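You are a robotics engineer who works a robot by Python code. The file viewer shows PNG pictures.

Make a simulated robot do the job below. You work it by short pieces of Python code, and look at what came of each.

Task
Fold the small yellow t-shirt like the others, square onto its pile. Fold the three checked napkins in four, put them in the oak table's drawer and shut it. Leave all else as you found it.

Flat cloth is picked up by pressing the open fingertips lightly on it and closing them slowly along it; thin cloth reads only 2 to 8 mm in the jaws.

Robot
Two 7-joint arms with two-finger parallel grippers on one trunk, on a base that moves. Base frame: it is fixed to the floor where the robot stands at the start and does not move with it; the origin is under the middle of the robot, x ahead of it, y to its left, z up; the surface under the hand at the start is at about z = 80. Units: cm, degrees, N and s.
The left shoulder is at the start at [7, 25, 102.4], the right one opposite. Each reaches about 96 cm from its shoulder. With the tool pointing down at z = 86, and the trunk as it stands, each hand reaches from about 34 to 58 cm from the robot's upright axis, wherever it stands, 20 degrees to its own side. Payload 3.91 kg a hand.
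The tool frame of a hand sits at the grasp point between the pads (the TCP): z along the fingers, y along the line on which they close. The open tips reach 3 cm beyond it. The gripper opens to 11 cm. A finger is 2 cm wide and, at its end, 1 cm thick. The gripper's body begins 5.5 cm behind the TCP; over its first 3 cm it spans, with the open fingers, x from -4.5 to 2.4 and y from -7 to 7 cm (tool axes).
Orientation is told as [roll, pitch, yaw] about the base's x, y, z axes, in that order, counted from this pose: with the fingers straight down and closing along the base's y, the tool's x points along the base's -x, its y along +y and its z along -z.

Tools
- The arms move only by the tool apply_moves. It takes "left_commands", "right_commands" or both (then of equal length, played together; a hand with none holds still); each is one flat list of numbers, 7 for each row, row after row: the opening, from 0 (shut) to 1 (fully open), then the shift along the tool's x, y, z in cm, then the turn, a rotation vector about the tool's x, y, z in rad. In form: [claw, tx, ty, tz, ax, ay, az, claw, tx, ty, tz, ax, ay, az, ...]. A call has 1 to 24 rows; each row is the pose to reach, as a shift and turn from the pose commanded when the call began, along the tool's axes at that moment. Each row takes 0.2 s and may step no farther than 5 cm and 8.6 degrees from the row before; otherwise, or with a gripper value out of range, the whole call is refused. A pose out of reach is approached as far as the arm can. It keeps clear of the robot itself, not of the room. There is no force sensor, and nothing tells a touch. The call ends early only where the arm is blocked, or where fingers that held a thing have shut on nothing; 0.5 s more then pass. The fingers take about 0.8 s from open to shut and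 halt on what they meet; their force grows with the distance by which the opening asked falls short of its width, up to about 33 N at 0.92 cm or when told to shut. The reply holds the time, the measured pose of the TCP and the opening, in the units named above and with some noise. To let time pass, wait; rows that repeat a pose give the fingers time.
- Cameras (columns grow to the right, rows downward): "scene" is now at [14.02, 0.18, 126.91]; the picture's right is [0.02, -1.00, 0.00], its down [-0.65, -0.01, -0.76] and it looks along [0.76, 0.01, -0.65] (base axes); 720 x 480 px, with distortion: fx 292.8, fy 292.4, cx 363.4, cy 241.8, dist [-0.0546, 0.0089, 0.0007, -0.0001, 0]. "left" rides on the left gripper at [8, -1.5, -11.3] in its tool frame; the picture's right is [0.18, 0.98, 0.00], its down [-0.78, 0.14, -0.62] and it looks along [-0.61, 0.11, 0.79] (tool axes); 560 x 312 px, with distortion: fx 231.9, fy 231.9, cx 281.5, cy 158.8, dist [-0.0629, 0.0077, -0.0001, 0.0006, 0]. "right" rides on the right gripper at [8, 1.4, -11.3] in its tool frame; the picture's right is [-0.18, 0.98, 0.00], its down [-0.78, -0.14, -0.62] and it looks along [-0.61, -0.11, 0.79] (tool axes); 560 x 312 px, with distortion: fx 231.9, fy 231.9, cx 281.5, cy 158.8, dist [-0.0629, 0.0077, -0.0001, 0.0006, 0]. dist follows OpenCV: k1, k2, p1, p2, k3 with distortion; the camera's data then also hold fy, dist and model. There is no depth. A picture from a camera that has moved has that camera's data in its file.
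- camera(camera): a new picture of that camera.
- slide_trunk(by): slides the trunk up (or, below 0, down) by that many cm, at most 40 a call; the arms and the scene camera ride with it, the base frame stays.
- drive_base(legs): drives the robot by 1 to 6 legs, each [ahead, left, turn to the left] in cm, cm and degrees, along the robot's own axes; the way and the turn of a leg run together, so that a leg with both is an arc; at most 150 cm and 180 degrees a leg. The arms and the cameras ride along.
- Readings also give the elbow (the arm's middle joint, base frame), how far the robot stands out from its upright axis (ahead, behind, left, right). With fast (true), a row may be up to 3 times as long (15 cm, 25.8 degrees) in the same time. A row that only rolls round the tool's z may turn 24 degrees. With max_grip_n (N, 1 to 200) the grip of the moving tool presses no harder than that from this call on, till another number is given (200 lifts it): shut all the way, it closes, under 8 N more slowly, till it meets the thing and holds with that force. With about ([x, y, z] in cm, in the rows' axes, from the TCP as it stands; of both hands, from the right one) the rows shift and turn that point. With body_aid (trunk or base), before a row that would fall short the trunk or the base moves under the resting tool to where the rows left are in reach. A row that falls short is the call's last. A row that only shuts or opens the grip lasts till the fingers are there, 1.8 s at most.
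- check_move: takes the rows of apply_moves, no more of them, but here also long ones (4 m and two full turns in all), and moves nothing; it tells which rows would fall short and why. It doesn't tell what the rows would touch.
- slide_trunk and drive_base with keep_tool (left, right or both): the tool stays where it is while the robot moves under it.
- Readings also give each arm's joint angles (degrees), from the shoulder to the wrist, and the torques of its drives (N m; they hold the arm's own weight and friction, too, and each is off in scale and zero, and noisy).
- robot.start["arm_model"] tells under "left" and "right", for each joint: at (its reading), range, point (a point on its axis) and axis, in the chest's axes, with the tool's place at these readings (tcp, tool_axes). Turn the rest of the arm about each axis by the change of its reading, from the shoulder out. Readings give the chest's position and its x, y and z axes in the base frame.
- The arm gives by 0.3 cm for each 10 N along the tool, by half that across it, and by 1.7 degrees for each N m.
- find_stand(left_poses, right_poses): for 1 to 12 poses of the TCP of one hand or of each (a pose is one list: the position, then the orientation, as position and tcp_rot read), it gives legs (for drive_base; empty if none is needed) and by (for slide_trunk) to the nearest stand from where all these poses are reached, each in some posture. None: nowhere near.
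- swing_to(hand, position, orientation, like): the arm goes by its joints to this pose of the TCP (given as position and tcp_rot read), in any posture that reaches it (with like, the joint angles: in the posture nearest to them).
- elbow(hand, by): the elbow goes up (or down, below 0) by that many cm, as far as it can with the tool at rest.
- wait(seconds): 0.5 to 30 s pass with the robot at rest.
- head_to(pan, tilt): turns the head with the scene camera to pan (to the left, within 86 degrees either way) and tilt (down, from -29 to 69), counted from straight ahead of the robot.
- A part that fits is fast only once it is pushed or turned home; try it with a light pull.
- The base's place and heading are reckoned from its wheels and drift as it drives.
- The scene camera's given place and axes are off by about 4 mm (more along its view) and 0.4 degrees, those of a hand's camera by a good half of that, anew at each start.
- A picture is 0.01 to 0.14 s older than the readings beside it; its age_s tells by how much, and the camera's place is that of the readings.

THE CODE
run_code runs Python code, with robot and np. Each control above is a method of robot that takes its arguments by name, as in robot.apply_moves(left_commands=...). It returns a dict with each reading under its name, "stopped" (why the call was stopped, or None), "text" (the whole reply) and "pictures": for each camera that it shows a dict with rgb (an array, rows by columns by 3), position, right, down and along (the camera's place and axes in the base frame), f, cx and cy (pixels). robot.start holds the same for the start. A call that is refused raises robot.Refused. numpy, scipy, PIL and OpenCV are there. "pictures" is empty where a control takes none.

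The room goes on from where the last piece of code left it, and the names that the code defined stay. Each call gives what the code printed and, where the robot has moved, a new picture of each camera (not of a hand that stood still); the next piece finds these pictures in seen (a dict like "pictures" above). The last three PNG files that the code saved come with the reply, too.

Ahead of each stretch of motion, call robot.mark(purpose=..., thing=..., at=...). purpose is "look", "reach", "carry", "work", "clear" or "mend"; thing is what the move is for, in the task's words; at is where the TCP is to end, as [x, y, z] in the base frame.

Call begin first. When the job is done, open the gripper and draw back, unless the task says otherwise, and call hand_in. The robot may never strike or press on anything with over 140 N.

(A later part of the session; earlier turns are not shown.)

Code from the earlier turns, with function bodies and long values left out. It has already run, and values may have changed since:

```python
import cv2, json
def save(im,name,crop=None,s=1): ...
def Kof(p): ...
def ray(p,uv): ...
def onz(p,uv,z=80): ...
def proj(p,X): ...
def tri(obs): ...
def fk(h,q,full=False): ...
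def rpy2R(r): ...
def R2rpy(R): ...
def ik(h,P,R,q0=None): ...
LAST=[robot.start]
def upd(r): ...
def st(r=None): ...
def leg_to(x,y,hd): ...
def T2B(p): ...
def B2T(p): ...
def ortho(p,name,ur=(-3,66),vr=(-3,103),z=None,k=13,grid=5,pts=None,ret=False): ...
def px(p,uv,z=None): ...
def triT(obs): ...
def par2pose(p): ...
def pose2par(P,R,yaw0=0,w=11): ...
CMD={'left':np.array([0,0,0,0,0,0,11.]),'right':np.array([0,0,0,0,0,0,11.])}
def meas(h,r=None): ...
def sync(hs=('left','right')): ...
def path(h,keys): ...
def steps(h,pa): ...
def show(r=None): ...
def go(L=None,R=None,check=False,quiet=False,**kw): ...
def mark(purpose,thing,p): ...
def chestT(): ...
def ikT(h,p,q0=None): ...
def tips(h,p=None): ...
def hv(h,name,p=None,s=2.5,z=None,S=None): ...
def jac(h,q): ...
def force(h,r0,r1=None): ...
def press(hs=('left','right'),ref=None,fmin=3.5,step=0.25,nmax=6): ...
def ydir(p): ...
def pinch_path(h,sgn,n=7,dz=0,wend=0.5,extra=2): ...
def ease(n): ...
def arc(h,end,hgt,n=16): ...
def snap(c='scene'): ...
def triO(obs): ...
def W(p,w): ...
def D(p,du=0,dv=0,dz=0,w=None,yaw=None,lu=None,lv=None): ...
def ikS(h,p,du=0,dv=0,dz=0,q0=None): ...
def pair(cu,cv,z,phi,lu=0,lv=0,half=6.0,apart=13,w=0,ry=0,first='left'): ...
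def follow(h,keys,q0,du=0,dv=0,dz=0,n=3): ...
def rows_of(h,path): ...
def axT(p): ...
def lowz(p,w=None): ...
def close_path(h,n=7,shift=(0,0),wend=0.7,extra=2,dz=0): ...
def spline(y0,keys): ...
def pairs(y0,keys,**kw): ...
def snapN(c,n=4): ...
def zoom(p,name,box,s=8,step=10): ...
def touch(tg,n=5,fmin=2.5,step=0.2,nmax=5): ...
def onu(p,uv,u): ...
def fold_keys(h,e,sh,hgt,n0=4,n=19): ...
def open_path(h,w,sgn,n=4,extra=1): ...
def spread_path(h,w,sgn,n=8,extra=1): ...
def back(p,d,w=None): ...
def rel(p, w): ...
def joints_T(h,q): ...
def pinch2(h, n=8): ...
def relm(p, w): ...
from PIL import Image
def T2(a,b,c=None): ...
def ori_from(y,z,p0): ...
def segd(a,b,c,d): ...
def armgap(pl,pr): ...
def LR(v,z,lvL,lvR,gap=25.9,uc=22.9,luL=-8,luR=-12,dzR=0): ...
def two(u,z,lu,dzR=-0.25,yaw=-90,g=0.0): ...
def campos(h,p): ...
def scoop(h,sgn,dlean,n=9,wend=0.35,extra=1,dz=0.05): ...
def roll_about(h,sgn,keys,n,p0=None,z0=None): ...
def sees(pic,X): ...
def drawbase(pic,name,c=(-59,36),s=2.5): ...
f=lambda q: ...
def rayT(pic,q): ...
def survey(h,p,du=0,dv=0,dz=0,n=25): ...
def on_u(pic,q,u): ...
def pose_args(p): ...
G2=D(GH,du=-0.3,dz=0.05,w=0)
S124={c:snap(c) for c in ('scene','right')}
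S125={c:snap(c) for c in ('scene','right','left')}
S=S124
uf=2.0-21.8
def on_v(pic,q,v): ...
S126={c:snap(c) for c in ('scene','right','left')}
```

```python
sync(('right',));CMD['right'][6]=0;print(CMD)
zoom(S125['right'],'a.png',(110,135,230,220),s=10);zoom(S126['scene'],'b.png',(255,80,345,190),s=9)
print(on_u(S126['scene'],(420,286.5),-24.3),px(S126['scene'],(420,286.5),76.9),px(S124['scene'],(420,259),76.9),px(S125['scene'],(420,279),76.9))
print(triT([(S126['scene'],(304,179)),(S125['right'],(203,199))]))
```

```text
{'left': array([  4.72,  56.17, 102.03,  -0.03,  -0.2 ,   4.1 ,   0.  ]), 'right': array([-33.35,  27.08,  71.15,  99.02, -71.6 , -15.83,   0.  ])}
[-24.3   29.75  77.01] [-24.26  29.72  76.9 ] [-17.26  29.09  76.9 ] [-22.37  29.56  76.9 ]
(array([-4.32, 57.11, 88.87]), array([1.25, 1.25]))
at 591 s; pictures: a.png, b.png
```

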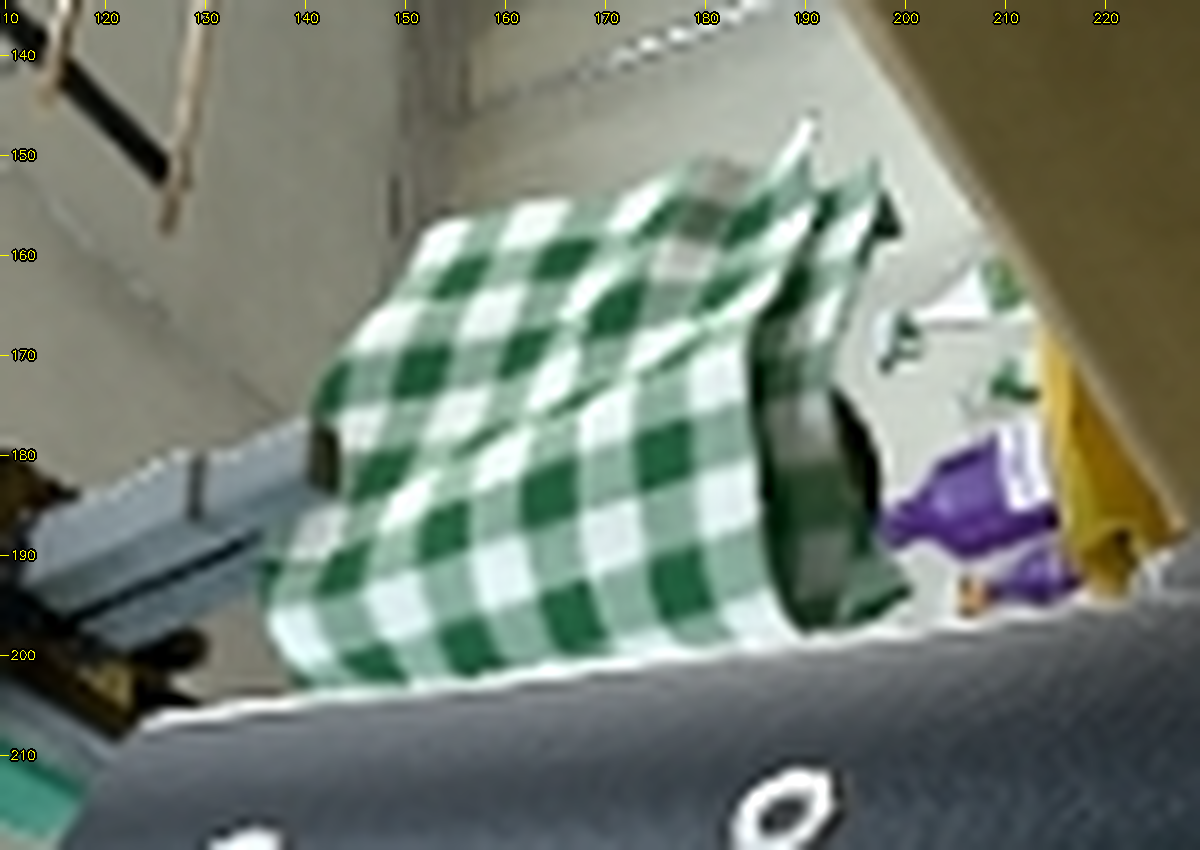

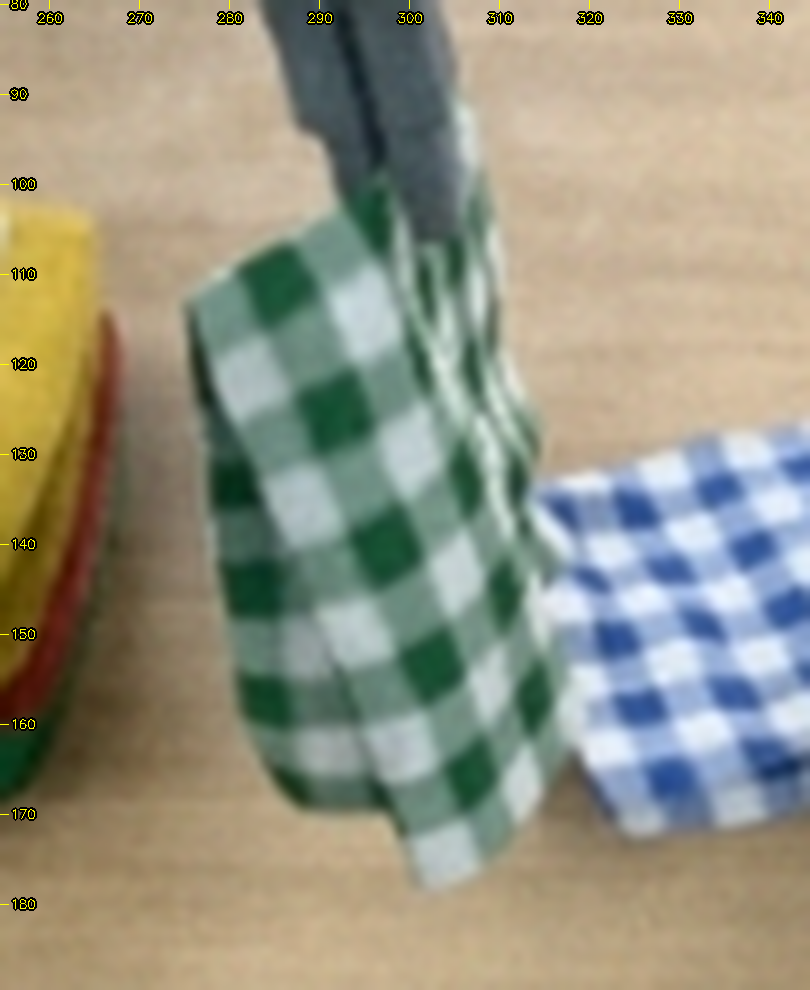

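```python
KR=[(3,[-34.5,24.5,75,96,-69,-17,1]),(8,[-32,15,83.5,80,-58,-21,2.5]),(14,[-16,5,91,48,-40,-26,3.5]),(19,[2,3,92,18,-26,-29,3.5]),(24,[13.5,5.5,87.5,0,-18,-33,3.5])]
KL=[(10,CMD['left']),(17,[-3,48,99.5,0,0,4,0]),(24,[-9.5,35,95,0,-2,4,0])]
go(KL,KR,check=True)
PR=path('right',KR);PL=path('left',KL);q=LAST[0]['right_joint angles']
for i in range(0,24,3):
    q,e=ikT('right',PR[i],q0=q);print(i,q,e,campos('right',PR[i]).round(),joints_T('right',q)[3])
```

```text
{'left': array([2.9, 0.4]), 'right': array([4.1, 7.9])} right hand would fall short: row 8, 9, 10, 11, 12, 13, 14, 15, 16, 17, 18, 19 (row 8: joint 4 at its end (1 is at the shoulder); short by 1.5 cm and 3.0 degrees; another posture of the arm reaches the last pose; with body_aid the robot looks for a place from which the rows are in reach)
0 [  11.   49. -108.  121.  -77.  -84.   24.] 0.0 [-46.  16.  74.] [-46.8 -10.9  92.8]
3 [  12.   60. -110.  131.  -77.  -80.   29.] 0.0 [-46.  12.  79.] [-47.6 -15.5  98.9]
6 [  17.   79. -108.  142.  -73.  -66.   46.] 0.0 [-45.   6.  84.] [-49.3 -20.5 111. ]
9 [ 13.  99. -88. 142. -71. -41.  79.] 2.2 [-41.   0.  89.] [-52.4 -21.2 124.5]
12 [ 13. 108. -60. 138. -41. -12.  94.] 0.0 [-32.  -4.  94.] [-52.9 -19.8 130.9]
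15 [-23. 113. -15. 122. -24.   5. 114.] 0.0 [-22.  -4.  97.] [-43.8 -18.2 133.5]
18 [-47. 124.   9. 101.  -6.  21. 127.] 0.0 [-11.  -4.  99.] [-33.6 -14.1 134.2]
21 [-64. 138.  16.  79.  11.  35. 135.] 0.0 [-1. -1. 98.] [-23.6  -7.6 131.5]
at 592 s; pictures: scene
```

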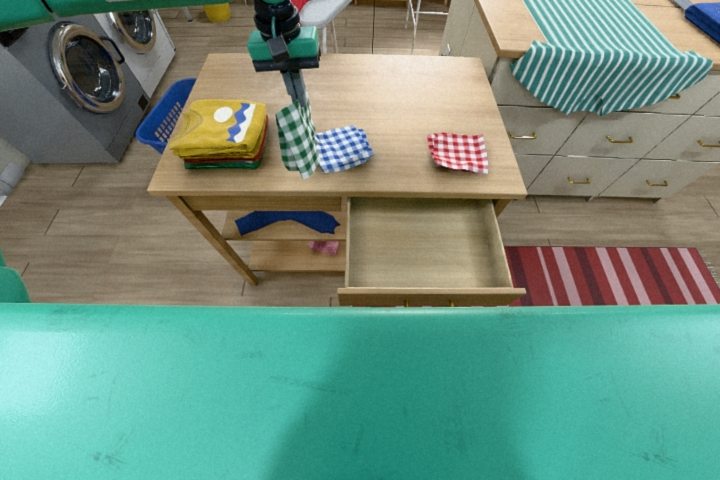

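```python
for p in ([13.5,9,81.5,0,-18,-36,3.5],[13.5,9,81.5,180,-18,-36,3.5],[-16.5,12,72,0,0,-15,0],[-16.5,12,72,180,0,-15,0]):
    print(p);survey('right',p,n=16)
```

```text
[13.5, 9, 81.5, 0, -18, -36, 3.5]
   ([-26.0, 10.0, 90.0], [38, 10, 20, 68, 37, -100, -13], 15)
   ([-29.0, -8.0, 100.0], [44, 43, -40, 68, 91, -67, 3], 48)
   ([-16.0, 25.0, 102.0], [63, -12, 78, 68, -26, -104, -50], 11)
   ([-14.0, 26.0, 109.0], [75, -13, 100, 68, -47, -96, -61], 10)
   ([-25.0, -11.0, 114.0], [79, 51, -107, 68, -41, 43, 169], 3)
   ([-23.0, -9.0, 120.0], [93, 46, -133, 68, -14, 38, 154], 14)
   ([-21.0, -7.0, 122.0], [97, 42, -145, 68, 2, 37, 144], 2)
[13.5, 9, 81.5, 180, -18, -36, 3.5]
   ([-20.0, 21.0, 95.0], [51, -7, 56, 68, -3, -107, 143], 8)
   ([-29.0, -9.0, 100.0], [45, 44, -43, 68, -87, 66, 3], 49)
   ([-17.0, 24.0, 100.0], [60, -11, 72, 68, -21, -105, 133], 10)
   ([-29.0, -11.0, 105.0], [55, 50, -64, 68, -73, 57, 1], 58)
   ([-28.0, -12.0, 108.0], [61, 51, -75, 68, -66, 53, -1], 62)
   ([-26.0, -11.0, 114.0], [78, 51, -105, 68, 136, -43, 170], 2)
   ([-24.0, -10.0, 118.0], [89, 48, -125, 68, -24, 39, -21], 22)
[-16.5, 12, 72, 0, 0, -15, 0]
   ([-52.0, 9.0, 81.0], [-3, 12, 10, 114, 31, -113, 3], 2)
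   ([-50.0, -10.0, 92.0], [0, 46, -17, 114, 58, -87, 29], 28)
   ([-44.0, -17.0, 102.0], [18, 63, -47, 114, 68, -68, 39], 30)
   ([-40.0, -18.0, 108.0], [43, 68, -78, 114, 73, -56, 44], 30)
   ([-37.0, -18.0, 112.0], [63, 68, -102, 114, -104, 49, -134], 30)
   ([-14.0, 32.0, 120.0], [93, -21, 141, 114, 108, 60, 82], 2)
[-16.5, 12, 72, 180, 0, -15, 0]
   ([-48.0, -12.0, 94.0], [3, 51, -23, 114, 61, -82, -148], 24)
   ([-41.0, -18.0, 107.0], [37, 68, -72, 114, -108, 59, 43], 30)
   ([-38.0, -18.0, 112.0], [58, 69, -96, 114, -105, 51, 46], 30)
   ([-37.0, -18.0, 112.0], [64, 68, -103, 114, -104, 48, 47], 30)
   ([-13.0, 30.0, 122.0], [96, -18, 145, 114, 107, 56, -100], 2)
at 592 s; pictures: none, as the robot has not moved
```

```python
KR=[(3,[-34,26,76.5,99,-71,-16,1.2]),(6,[-30,24.5,82,100,-68,-17,2.4]),(10,[-19,21,87,104,-60,-19,3.2])]
go(None,KR,check=True)
PRr=np.array([13.5,5.0,88,180,-18,-34,3.2])
qa,e=ikT('right',np.array(KR[-1][1],float));qb,e2=ikT('right',PRr,q0=[58,50,-70,70,-70,55,0]);print(qa,e,qb,e2)
def sim_swing(h,qa,qb,n=8):
    for t in np.linspace(0,1,n):
        J=np.array(joints_T(h,qa+(qb-qa)*t));ax=J[-1]-J[-2];ax/=np.linalg.norm(ax);print(round(t,2),'elbow',J[3].round(),'wrist',J[5].round(),'tip',(J[-1]+3*ax).round(1))
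sim_swing('right',qa,qb)
```

```text
{'right': array([4.3, 2.7])} right hand would fall short: row 8, 9, 10 (row 8: joint 4 at its end (1 is at the shoulder); short by 3.1 cm and 2.0 degrees; the last pose is in reach with the trunk moved by 5.0 cm; with body_aid the robot looks for a place from which the rows are in reach)
[ 29.  72. -89. 142. -38. -56.   9.] 2.2 [ 63.  55. -69.  70. -70.  61.   2.] 0.0
0.0 elbow [-44. -19. 108.] wrist [-37.  15.  95.] tip [-18.6  21.2  84.9]
0.14 elbow [-42. -18. 107.] wrist [-30.  13.  92.] tip [-12.3  22.8  84. ]
0.29 elbow [-40. -18. 107.] wrist [-23.  11.  91.] tip [-6.6 23.4 83.5]
0.43 elbow [-38. -17. 107.] wrist [-16.   8.  91.] tip [-1.2 22.5 83.2]
0.57 elbow [-36. -16. 107.] wrist [-9.  5. 93.] tip [ 3.7 19.9 83.1]
0.71 elbow [-34. -15. 108.] wrist [-2.  1. 96.] tip [ 8.  15.8 83.8]
0.86 elbow [-32. -14. 108.] wrist [  3.  -3. 100.] tip [11.2 10.8 85.1]
1.0 elbow [-29. -13. 110.] wrist [  7.  -7. 105.] tip [13.   5.  87.5]
at 592 s; pictures: scene
```

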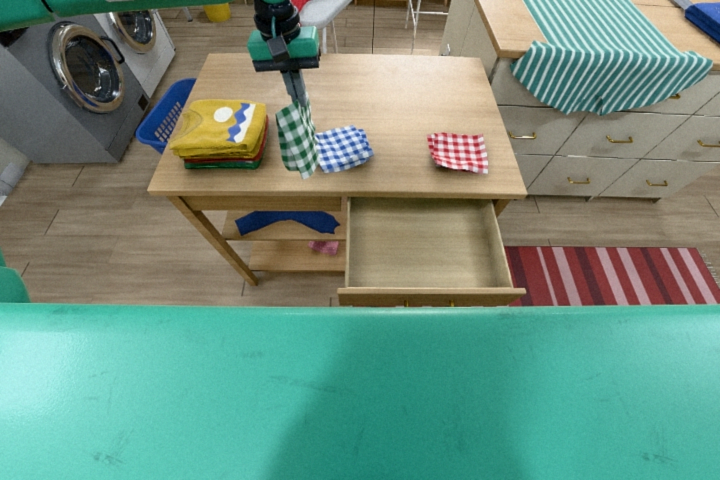

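```python
def hp(u,v,z,pitch,phi,w):
    pc=np.radians(pitch);ph=np.radians(phi)
    y=np.array([-np.cos(pc),0,-np.sin(pc)]);zz=np.cos(ph)*np.array([np.sin(pc),0,-np.cos(pc)])+np.sin(ph)*np.array([0,1,0])
    o_,c=ori_from(y,zz,(95,-pitch,-phi));return np.array([u,v,z,*o_,w])
KR=[(3,hp(-33.6,26.5,77,77,13,1.2)),(6,hp(-29,25.5,83.5,80,15,2.4)),(9,hp(-19,23,88,79,18,3.0)),(13,hp(-8,19,92.5,73,22,3.2))]
go(None,KR,check=True)
PRr=np.array([13.5,4.5,89,180,-18,-34,3.2])
q=LAST[0]['right_joint angles']
for p in path('right',KR): q,e=ikT('right',p,q0=q)
qa=q;qb,e2=ikT('right',PRr,q0=[58,50,-70,70,-70,55,0]);print(qa,e,qb,e2)
sim_swing('right',qa,qb)
```

```text
{'right': array([4.2, 2.4])} every row is in reach
[ 49.  76. -90. 136. -36. -41.  20.] 0.0 [ 64.  55. -68.  70. -70.  62.   2.] 0.0
0.0 elbow [-43. -20. 113.] wrist [-28.  11.  99.] tip [-7.9 19.4 93. ]
0.14 elbow [-41. -19. 112.] wrist [-21.   9.  98.] tip [-3.3 20.3 92.6]
0.29 elbow [-39. -18. 111.] wrist [-16.   7.  98.] tip [ 0.9 20.4 92. ]
0.43 elbow [-37. -18. 111.] wrist [-10.   5.  99.] tip [ 4.8 19.3 91.3]
0.57 elbow [-35. -17. 110.] wrist [ -5.   2. 100.] tip [ 8.2 17.1 90.5]
0.71 elbow [-33. -16. 110.] wrist [  0.  -1. 102.] tip [11.  13.7 89.8]
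0.86 elbow [-31. -14. 110.] wrist [  4.  -4. 104.] tip [12.8  9.6 89.4]
1.0 elbow [-29. -13. 110.] wrist [  7.  -7. 106.] tip [13.6  5.1 89.4]
at 592 s; pictures: scene
```

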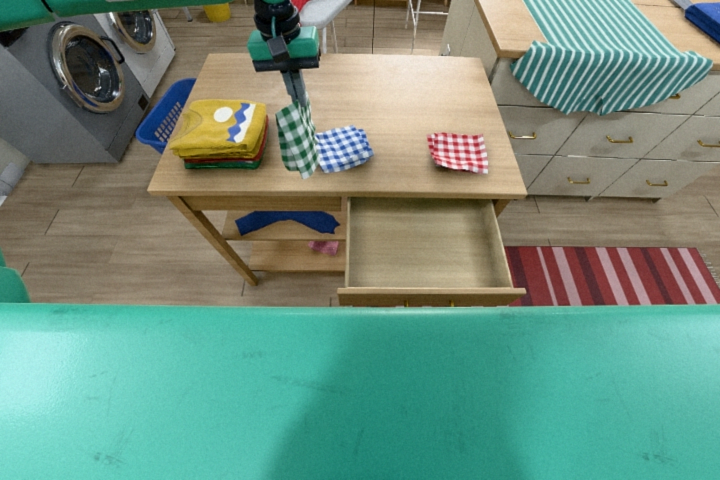

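```python
mark('reach','red checked napkin',D(PRr,dv=4,dz=-7))
go([(3,CMD['left']),(13,[-5,47,99,0,0,4,0])],KR,max_grip_n=200)
sim_swing('right',np.array(LAST[0]['right_joint angles']),qb,5)
pos,ori=pose_args(PRr)
r=upd(robot.swing_to(hand='right',position=pos,orientation=ori,like=[float(x) for x in qb]));print(r['stopped'])
CMD['right']=PRr.copy();show()
S127={c:snap(c) for c in ('scene','right','left')}
hv('right','r.png',S=S127);hv('left','l.png',S=S127,z=68.5)
```

```text
stopped: None t 595.6
l meas [-5.04 46.76 99.03 -0.11  0.21  4.1   0.26] cmd [-5. 47. 99.  0.  0.  4.  0.] 
   q [108.8, 23.1, -110.4, 104.4, 105.0, -70.8, 75.8] tq [24.68, -1.05, 10.49, -2.27, -0.07, 0.38, 0.1]
r meas [ -8.01  18.94  92.42 106.57 -68.34 -28.89   3.2 ] cmd [ -8.    19.    92.5  106.37 -68.42 -28.9    3.2 ] 
   q [46.8, 75.9, -89.4, 135.5, -37.7, -41.7, 20.3] tq [13.01, 13.61, 8.11, 4.75, -0.72, -0.45, 0.2]
0.0 elbow [-43. -20. 112.] wrist [-28.  11.  98.] tip [-8.2 18.8 92. ]
0.25 elbow [-40. -19. 111.] wrist [-17.   7.  97.] tip [-0.3 20.  91.1]
0.5 elbow [-36. -17. 110.] wrist [-7.  3. 98.] tip [ 6.5 17.9 89.9]
0.75 elbow [-32. -16. 110.] wrist [  1.  -2. 102.] tip [11.5 12.5 89.1]
1.0 elbow [-29. -13. 110.] wrist [  7.  -7. 106.] tip [13.6  5.  89.3]
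None
stopped: None t 598.7
l meas [-5.02 46.79 99.03 -0.11  0.21  4.2   0.26] cmd [-5. 47. 99.  0.  0.  4.  0.] 
   q [109.0, 23.2, -110.4, 104.6, 105.0, -70.8, 75.9] tq [24.77, -0.9, 9.91, -2.94, -0.07, 0.4, 0.04]
r meas [ 13.49   4.39  89.   179.93 -18.01 -33.81   3.2 ] cmd [ 13.5   4.5  89.  180.  -18.  -34.    3.2] 
   q [64.7, 56.2, -70.5, 70.7, -68.7, 60.4, 2.2] tq [29.26, 11.09, 12.02, 2.68, 0.51, -0.7, 0.32]
at 599 s; pictures: scene, right, left, r.png, l.png
```

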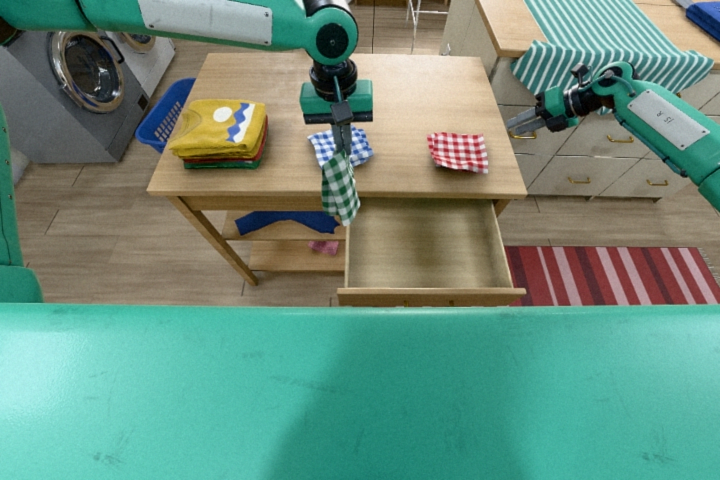

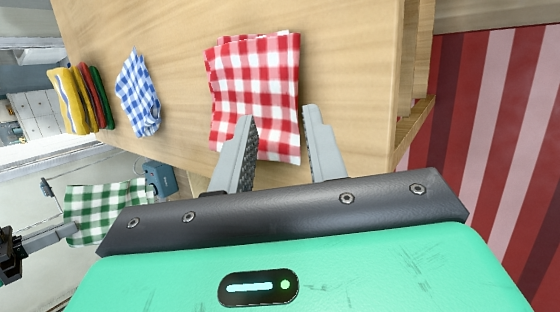

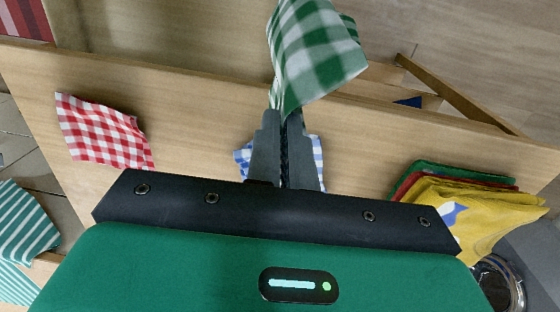

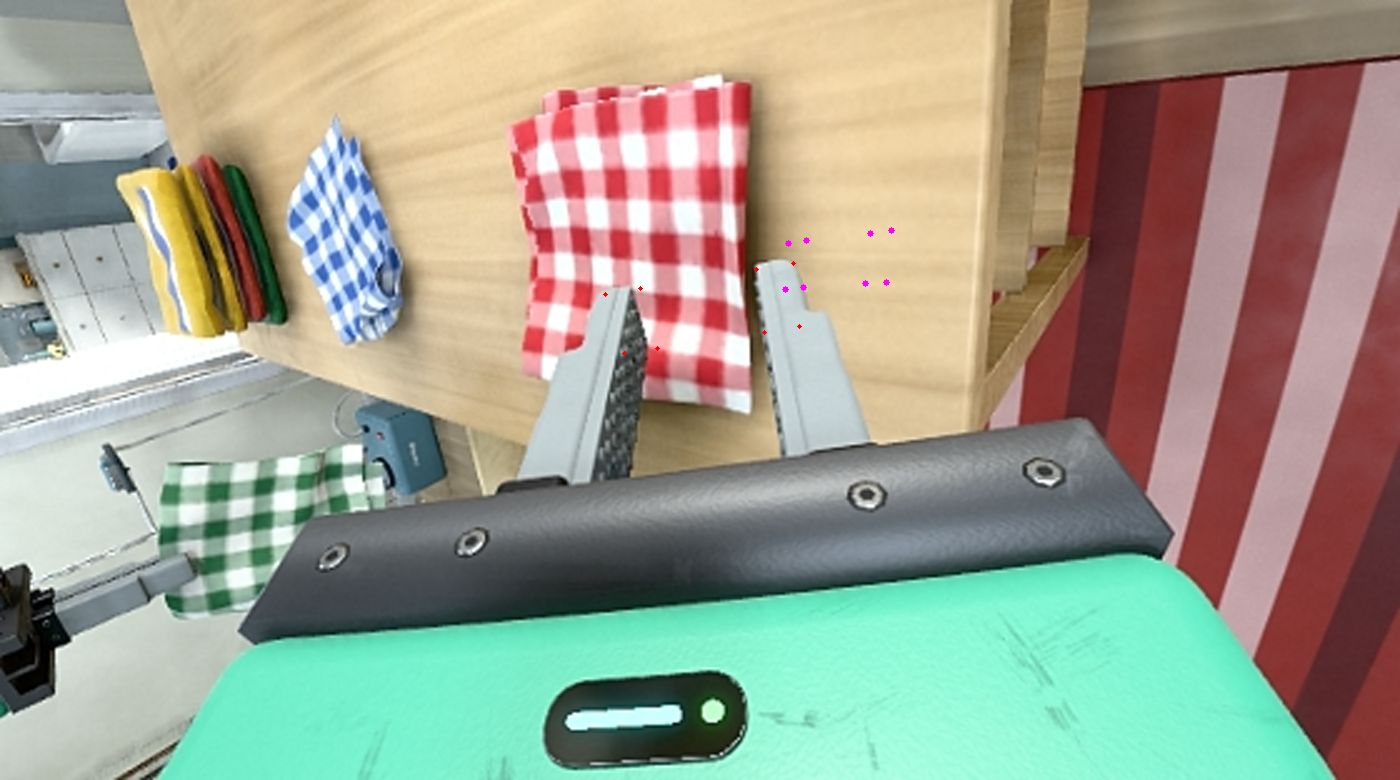

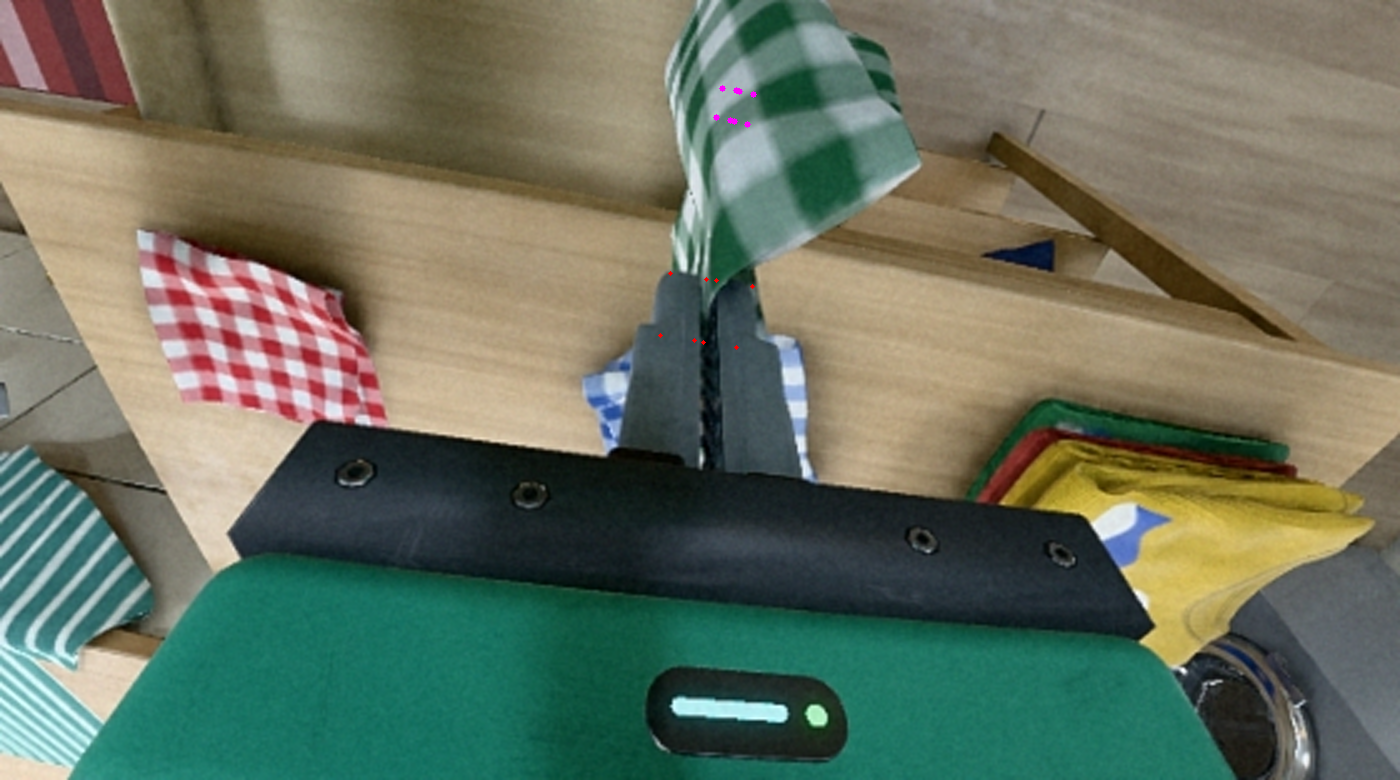

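```python
S=S127
print('wall top',px(S['left'],f((125,50)),75),px(S['left'],f((138,105)),75),px(S['left'],f((110,30)),75))
for v in (6.5,7.1,7.7): print(v,on_v(S['left'],f((203,50)),v),on_v(S['left'],f((222,120)),v))
zoom(S['left'],'a.png',(20,0,140,70),s=9)
print('far top',triT([(S['right'],f((168,464))),(S['scene'],(352,143))]))
KL=[(5,[-9.6,34,95,0,-2,4,0]),(10,[-10,20,88.5,0,-3,4,0]),(14,[-10,15.5,83.6,0,-4,8,0])]
go(KL,None,check=True)
KL2=[(3,[-10,18.5,81,0,-6,14,0]),(7,[-9.7,23.5,78,0,-9,21,0]),(12,[-8.5,30,73.6,0,-14,27,0]),(16,[-6.5,34,70.8,0,-19,29,0]),(22,[-2.5,35,70.3,0,-25,29,0])]
for k in KL+KL2: 
    p=np.array(k[1],float);A=axT(p)
    body=np.array([p[:3]+A@[x,y,z] for x in (-4.5,2.4) for y in (-7,7) for z in (-8.5,-11.5)])
    print(k[0],ikT('left',p),'body u max',body[:,0].max().round(1),'lowest',body[body[:,2].argmin()].round(1),'cam',campos('left',p).round(1),armgap(p,CMD['right'])[0])
```

```text
wall top [-3.02  7.06 75.  ] [ 0.43  6.66 75.  ] [-4.1   6.44 75.  ]
6.5 [-2.09  6.5  67.86] [ 3.01  6.5  67.81]
7.1 [-2.25  7.1  68.55] [ 2.77  7.1  68.49]
7.7 [-2.42  7.7  69.24] [ 2.53  7.7  69.18]
far top (array([ 1.54, 45.68, 96.76]), array([1.02, 1.02]))
{'left': array([3.8, 1.4])} every row is in reach
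5 (array([ 106.,    5., -110.,  100.,  101.,  -67.,   90.]), 0.0) body u max -5.4 lowest [-12.3  41.6 102.9] cam [-18.1  33.5 109.1] (np.float64(34.9), 0, 0)
10 (array([  97.,  -15., -112.,   78.,   99.,  -66.,   91.]), 0.0) body u max -5.9 lowest [-12.8  27.6  96.4] cam [-18.7  19.5 102.4] (np.float64(28.2), 7, 7)
14 (array([  91.,  -20., -114.,   71.,   95.,  -60.,   90.]), 0.0) body u max -6.1 lowest [-13.   23.6  90.9] cam [-19.   16.   97.4] (np.float64(26.5), 7, 7)
3 (array([  89.,  -13., -115.,   80.,   85.,  -53.,   97.]), 0.0) body u max -6.3 lowest [-13.2  27.3  87.3] cam [-19.5  20.4  94.3] (np.float64(28.2), 6, 7)
7 (array([  82.,   -1., -113.,   91.,   67.,  -49.,  103.]), 0.0) body u max -6.4 lowest [-13.2  33.   83. ] cam [-19.8  27.   90.5] (np.float64(31.9), 7, 7)
12 (array([  71.,   12., -109.,   97.,   47.,  -47.,  102.]), 0.0) body u max -5.7 lowest [-12.4  39.9  77.2] cam [-19.7  34.6  84.7] (np.float64(34.9), 0, 0)
16 (array([  64.,   19., -106.,   97.,   37.,  -44.,  100.]), 0.0) body u max -4.3 lowest [-10.9  44.   73.7] cam [-18.7  38.8  80.8] (np.float64(34.9), 0, 0)
22 (array([  63.,   19., -104.,   94.,   30.,  -42.,  100.]), 0.0) body u max -1.1 lowest [-7.4 44.9 72.7] cam [-15.7  39.5  79. ] (np.float64(34.9), 0, 0)
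at 599 s; pictures: scene, a.png
```

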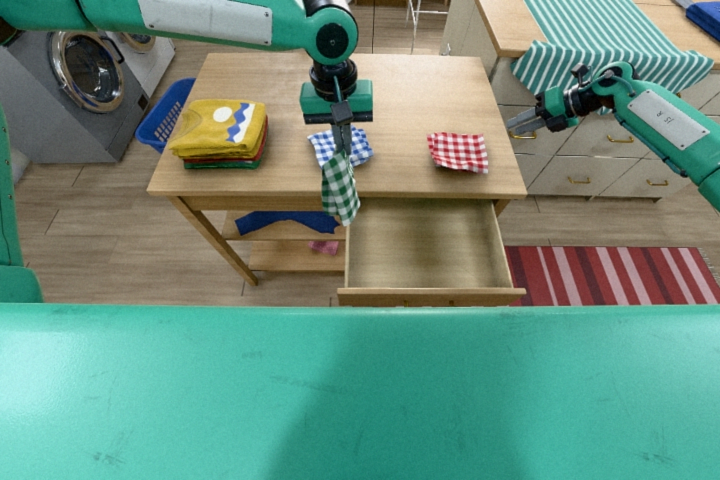

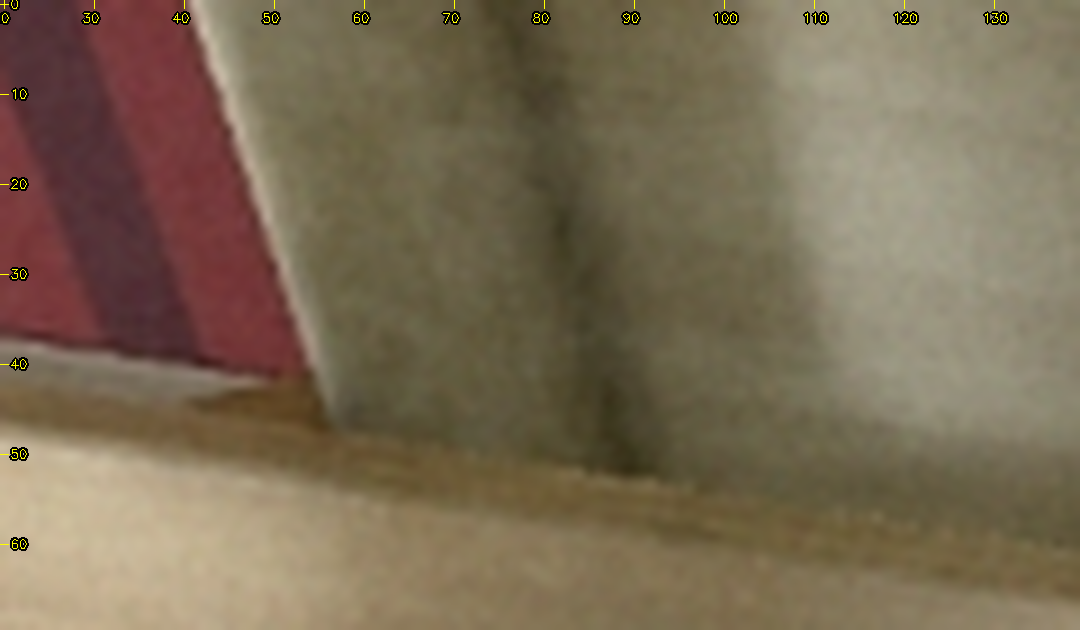

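```python
KL=[(5,[-10.5,34,95,0,-4,4,0]),(10,[-11.3,20,89,0,-8,4,0]),(14,[-11.3,14.5,84.3,0,-11,8,0])]
mark('carry','green checked napkin',[-3,32.5,70.3,0,-24,28,0])
go(KL,None)
S128={c:snap(c) for c in ('scene','left')}
hv('left','l.png',S=S128,z=68.5);zoom(S128['scene'],'a.png',(400,150,540,290),s=7)
```

```text
stopped: None t 602.0
l meas [-11.52  14.41  84.27   0.01 -10.94   7.9    0.26] cmd [-11.3  14.5  84.3   0.  -11.    8.    0. ] 
   q [88.4, -20.7, -111.1, 75.1, 81.1, -64.4, 100.4] tq [24.83, -0.89, 10.5, -1.53, -0.54, 0.44, 0.13]
r meas [ 13.37   4.48  88.83 179.91 -17.92 -33.91   3.2 ] cmd [ 13.5   4.5  89.  180.  -18.  -34.    3.2] 
   q [64.1, 56.0, -69.9, 70.8, -69.2, 60.3, 2.3] tq [32.77, 11.72, 12.53, 2.43, 0.52, -0.57, 0.11]
at 602 s; pictures: scene, left, l.png, a.png
```

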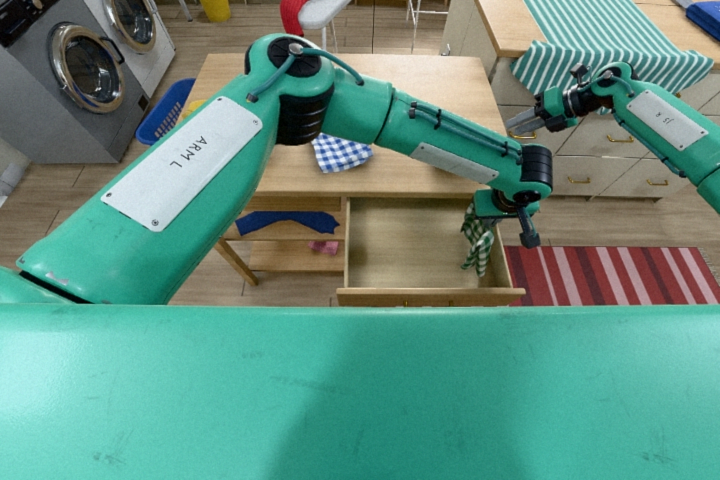

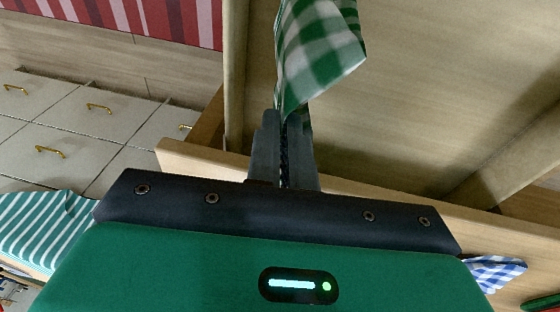

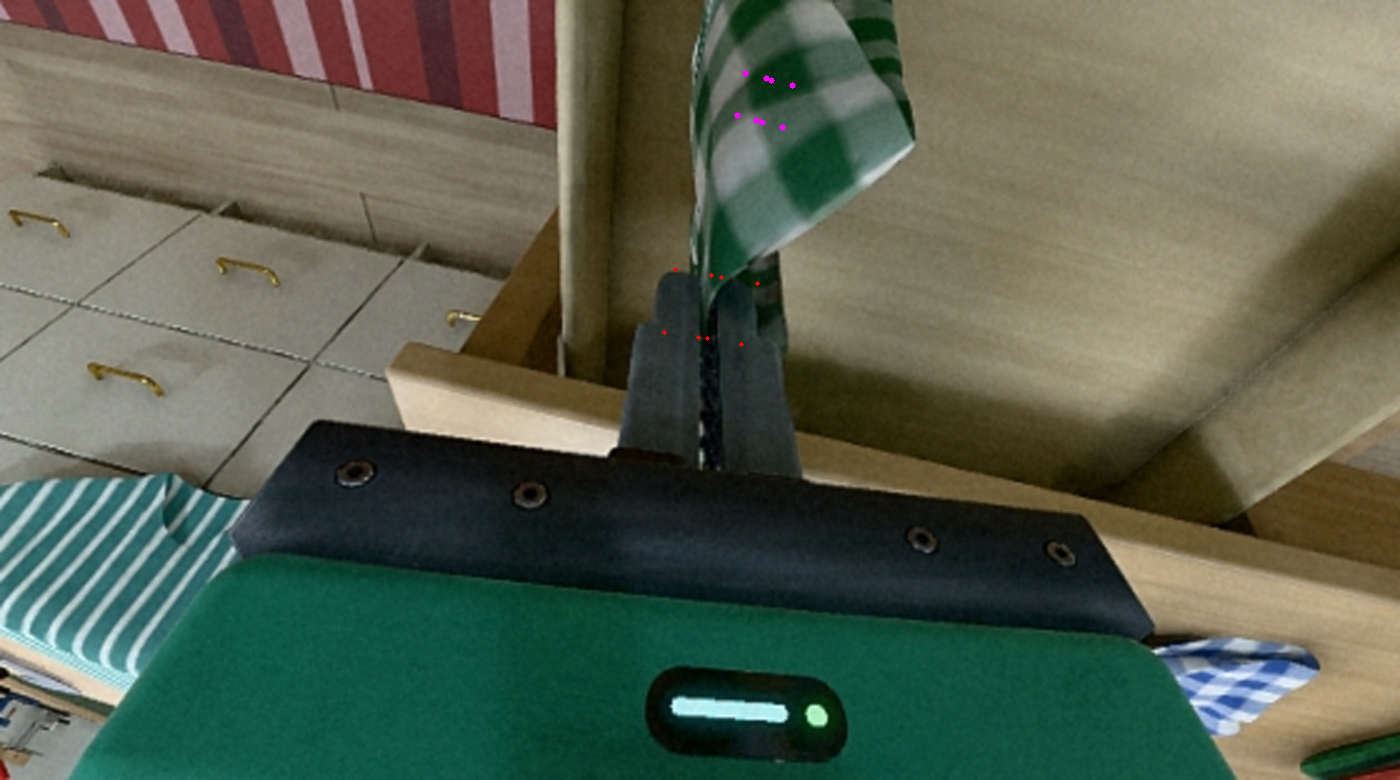

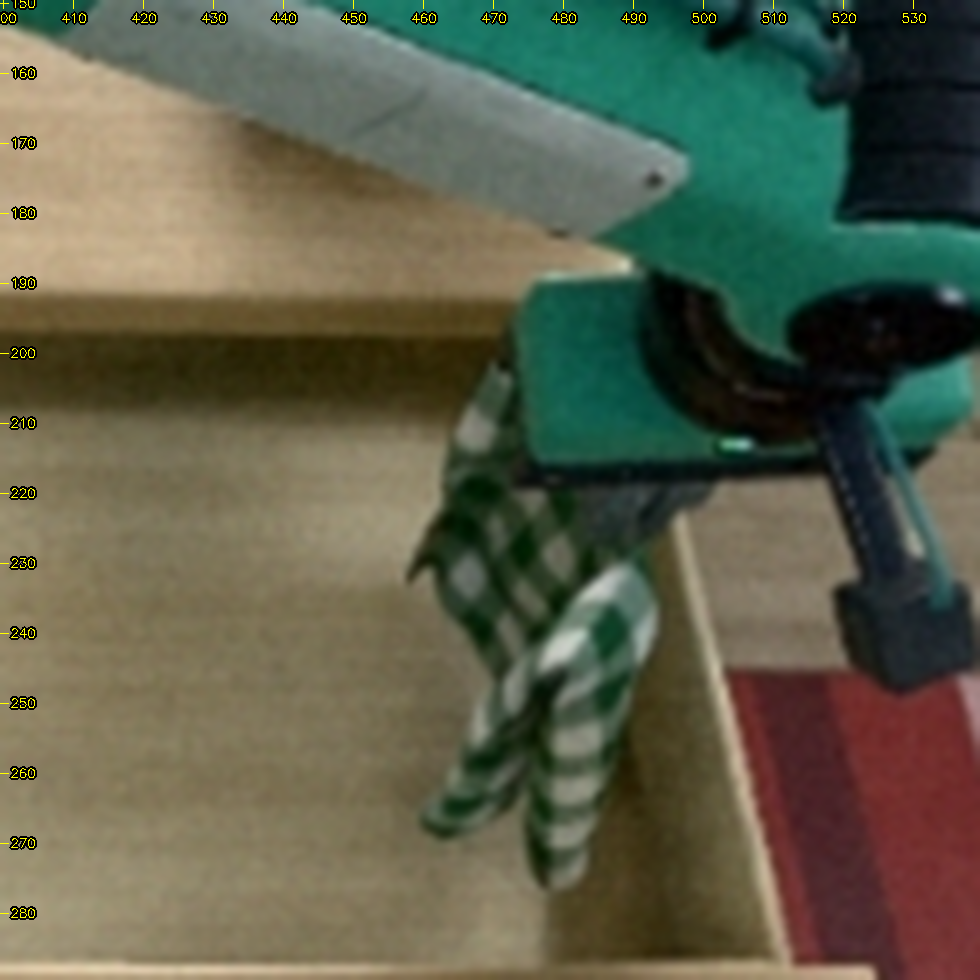

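```python
KL=[(3,[-11.2,17.3,82,0,-12,14,0]),(7,[-10.8,22,79.3,0,-13,21,0]),(12,[-10,27.8,75,0,-15,27,0]),(16,[-9,31.5,71.5,0,-17,29,0]),(19,[-8.3,32.8,70.2,0,-18,30,0])]
go(KL,None)
S129={c:snap(c) for c in ('scene','left')}
hv('left','l.png',S=S129,z=68.5);ortho(S129['scene'],'o.png',ur=(-30,10),vr=(0,55),z=69.5,k=22)
```

```text
stopped: None t 608.5
l meas [ -8.4   32.63  70.31  -0.11 -17.67  29.9    0.29] cmd [ -8.3  32.8  70.2   0.  -18.   30.    0. ] 
   q [73.8, 12.9, -120.4, 97.7, 32.8, -36.9, 118.3] tq [23.36, -2.45, 8.65, 1.44, -0.42, 0.6, 0.06]
r meas [ 13.47   4.45  88.96 179.94 -18.   -33.91   3.2 ] cmd [ 13.5   4.5  89.  180.  -18.  -34.    3.2] 
   q [64.2, 56.1, -69.8, 70.8, -69.1, 60.5, 2.3] tq [29.86, 10.91, 10.92, 2.49, 0.48, -0.42, 0.22]
at 608 s; pictures: scene, left, l.png, o.png
```

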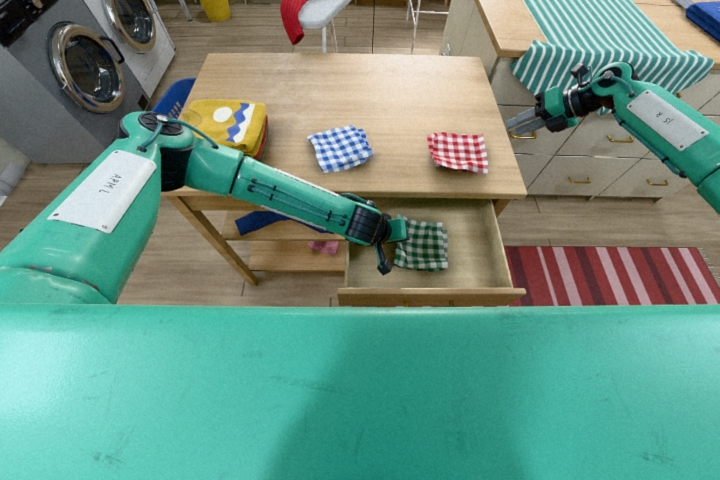

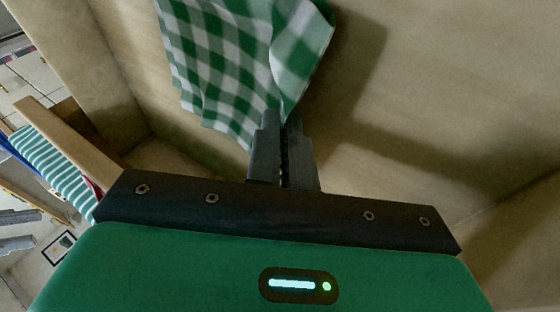

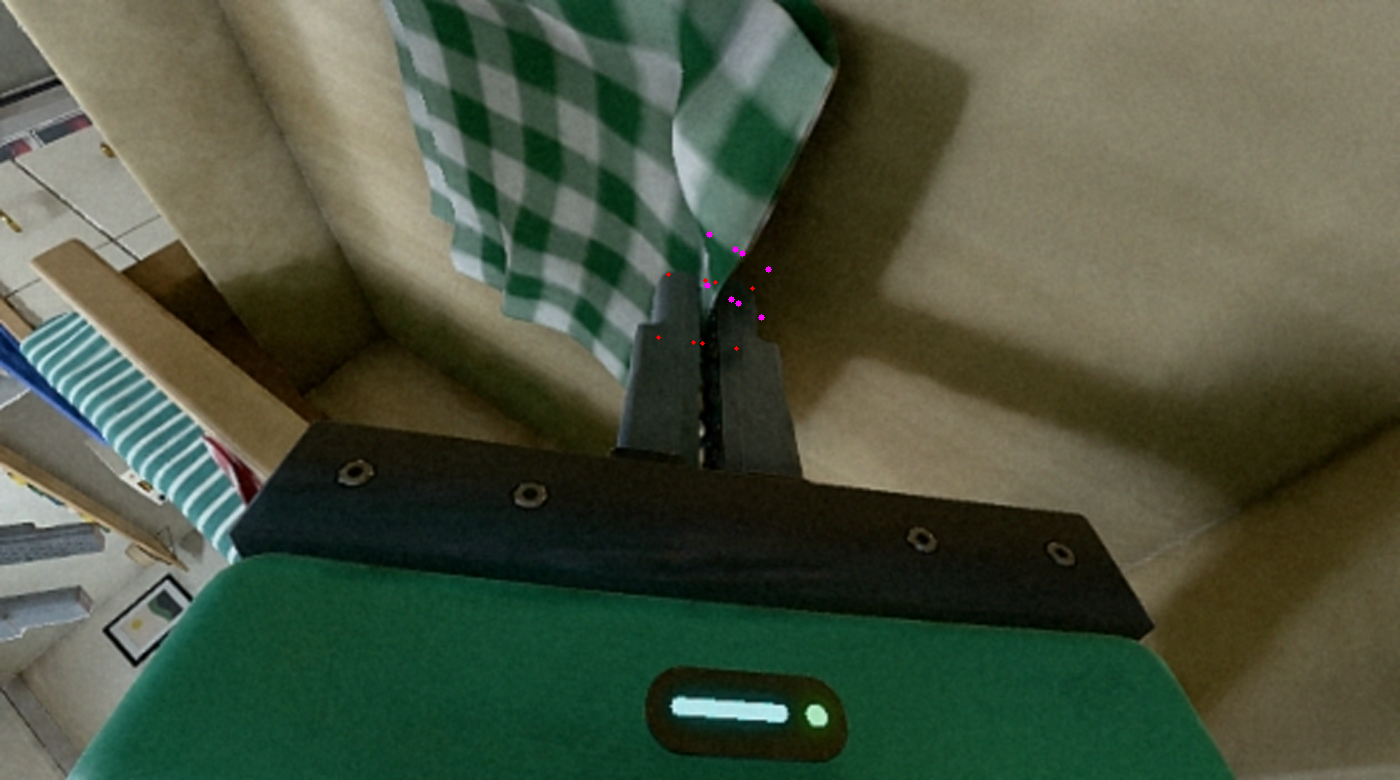

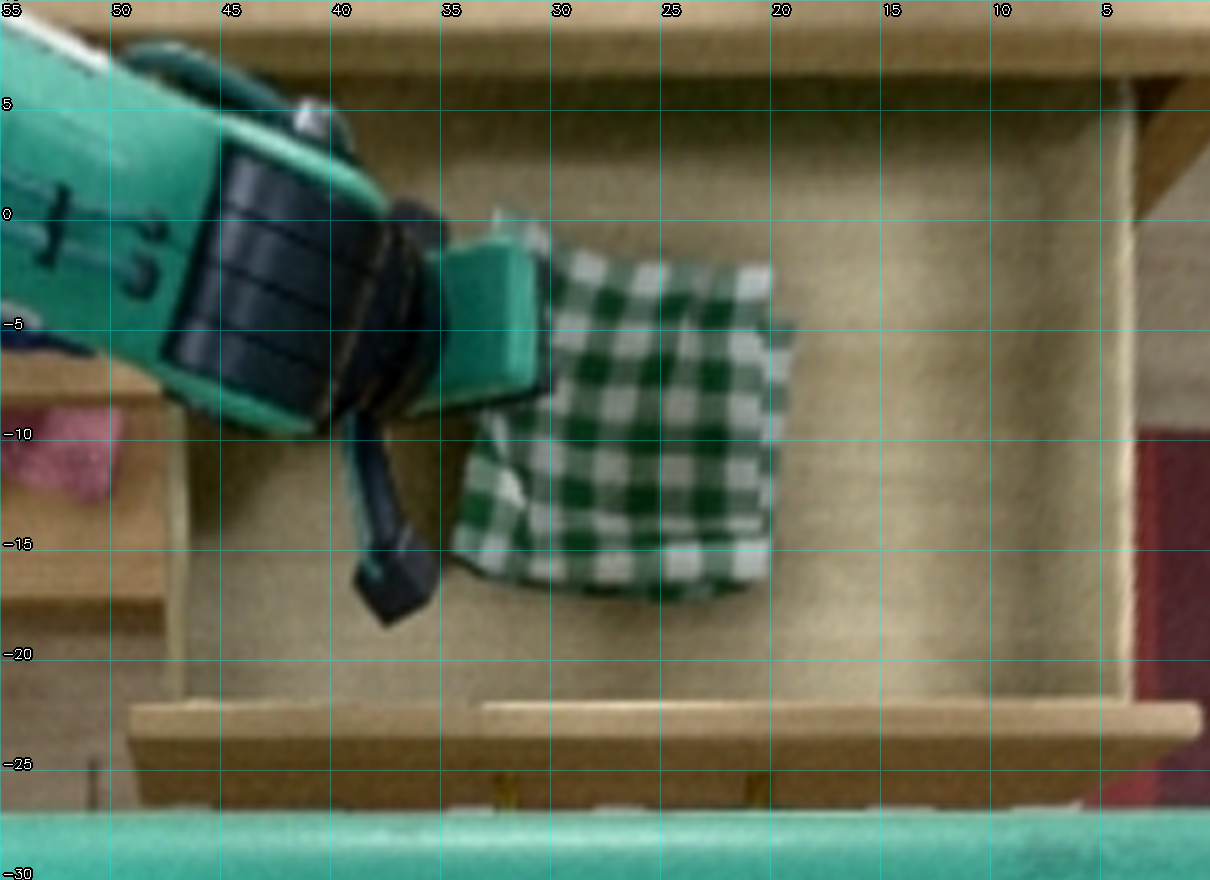

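```python
print('back corner',px(S129['left'],f((385,338)),68.5),px(S129['left'],f((560,445)),68.5))
def hand_pts(p,h='left'):
    p=np.array(p,float);A=axT(p);w=max(p[6],0.3)
    B=[[x,y,z] for x in np.linspace(-4.5,2.4,5) for y in np.linspace(-7,7,15) for z in np.linspace(-8.5,-16,6)]
    F=[[x,s*(w/2+t),z] for x in (-1.1,1.1) for s in (-1,1) for t,z in ((0,0),(1,0),(1.5,-3),(2,-8.5),(0,-8.5),(1.8,-5.5))]
    Cm=[[8+x,(-1.5 if h=='left' else 1.4)+y,-14.3+z] for x in (-2,3) for y in (-2.5,2.5) for z in (-3,2)]
    Wr=[[5*np.cos(a),5*np.sin(a),z] for a in np.linspace(0,6.28,12) for z in (-17,-21,-25)]
    return {k:p[:3]+np.array(v)@A.T for k,v in (('body',B),('fing',F),('cam',Cm),('wrist',Wr))}
BOX={'top':([0,0,77.5],[63,100,80.3]),'lwall':([-25,46.5,67],[10,47.7,75.2]),'rwall':([-25,5.9,67],[10,7.1,75.2]),'front':([-26.9,4.4,66.3],[-25.1,49.3,77.2]),'floor':([-25,6,67],[10,47,68.5]),'pile':([5,69.3,80],[27,93,89.5])}
def clear(p,h='left',lim=3):
    out={}
    for k,X in hand_pts(p,h).items():
        for b,(lo,hi) in BOX.items():
            d=np.linalg.norm(np.maximum(np.maximum(np.array(lo)-X,X-np.array(hi)),0),axis=1).min()
            if d<lim: out[k+'-'+b]=round(float(d),1)
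    return out
for p in (CMD['left'],[-1.8,33,70.2,0,-28,30,0],[-1.2,33,70.2,0,-32,30,0],[-1.2,33,70.2,6,-32,30,0],[-1.2,33,70.2,-6,-32,30,0]): print(p,clear(p),ikT('left',np.array(p,float)))
```

```text
back corner [12.15  6.82 68.5 ] [10.85 23.12 68.5 ]
[ -8.3  32.8  70.2   0.  -18.   30.    0. ] {'body-lwall': 2.1, 'fing-floor': 0.8, 'cam-front': 2.8} (array([  74.,   13., -120.,   98.,   33.,  -37.,  118.]), 0.0)
[-1.8, 33, 70.2, 0, -28, 30, 0] {'body-top': 1.3, 'body-lwall': 1.5, 'fing-floor': 0.7} (array([  72.,   13., -118.,   91.,   23.,  -37.,  120.]), 0.0)
[-1.2, 33, 70.2, 0, -32, 30, 0] {'body-top': 1.3, 'body-lwall': 1.3, 'fing-floor': 0.6} (array([  70.,   13., -116.,   91.,   16.,  -40.,  122.]), 0.0)
[-1.2, 33, 70.2, 6, -32, 30, 0] {'body-top': 1.5, 'body-lwall': 1.4, 'fing-floor': 0.6} (array([  68.,   14., -114.,   91.,   17.,  -41.,  125.]), 0.0)
[-1.2, 33, 70.2, -6, -32, 30, 0] {'body-top': 0.9, 'body-lwall': 1.3, 'fing-floor': 0.6} (array([  71.,   13., -119.,   91.,   16.,  -40.,  119.]), 0.0)
at 608 s; pictures: none, as the robot has not moved
```

```python
e1=np.array([-2.2,32.6,70.4,3,-28,27,0]);print(clear(e1))
go([(10,e1)],None)
S130={c:snap(c) for c in ('scene','left')}
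hv('left','l.png',S=S130,z=68.5);ortho(S130['scene'],'o.png',ur=(-30,10),vr=(0,55),z=69.5,k=22)
```

```text
{'body-top': 1.8, 'body-lwall': 2.6, 'fing-floor': 0.9}
stopped: None t 610.8
l meas [ -2.3   32.4   70.4    3.15 -28.09  26.9    0.29] cmd [ -2.2  32.6  70.4   3.  -28.   27.    0. ] 
   q [71.4, 11.4, -117.2, 91.6, 24.9, -41.9, 121.1] tq [24.16, -1.91, 9.78, 1.81, -0.72, 0.47, 0.09]
r meas [ 13.47   4.45  88.98 179.94 -18.   -33.91   3.2 ] cmd [ 13.5   4.5  89.  180.  -18.  -34.    3.2] 
   q [64.3, 56.1, -69.8, 70.8, -69.1, 60.5, 2.3] tq [28.82, 10.79, 10.91, 2.2, 0.41, -0.55, 0.31]
at 611 s; pictures: scene, left, l.png, o.png
```

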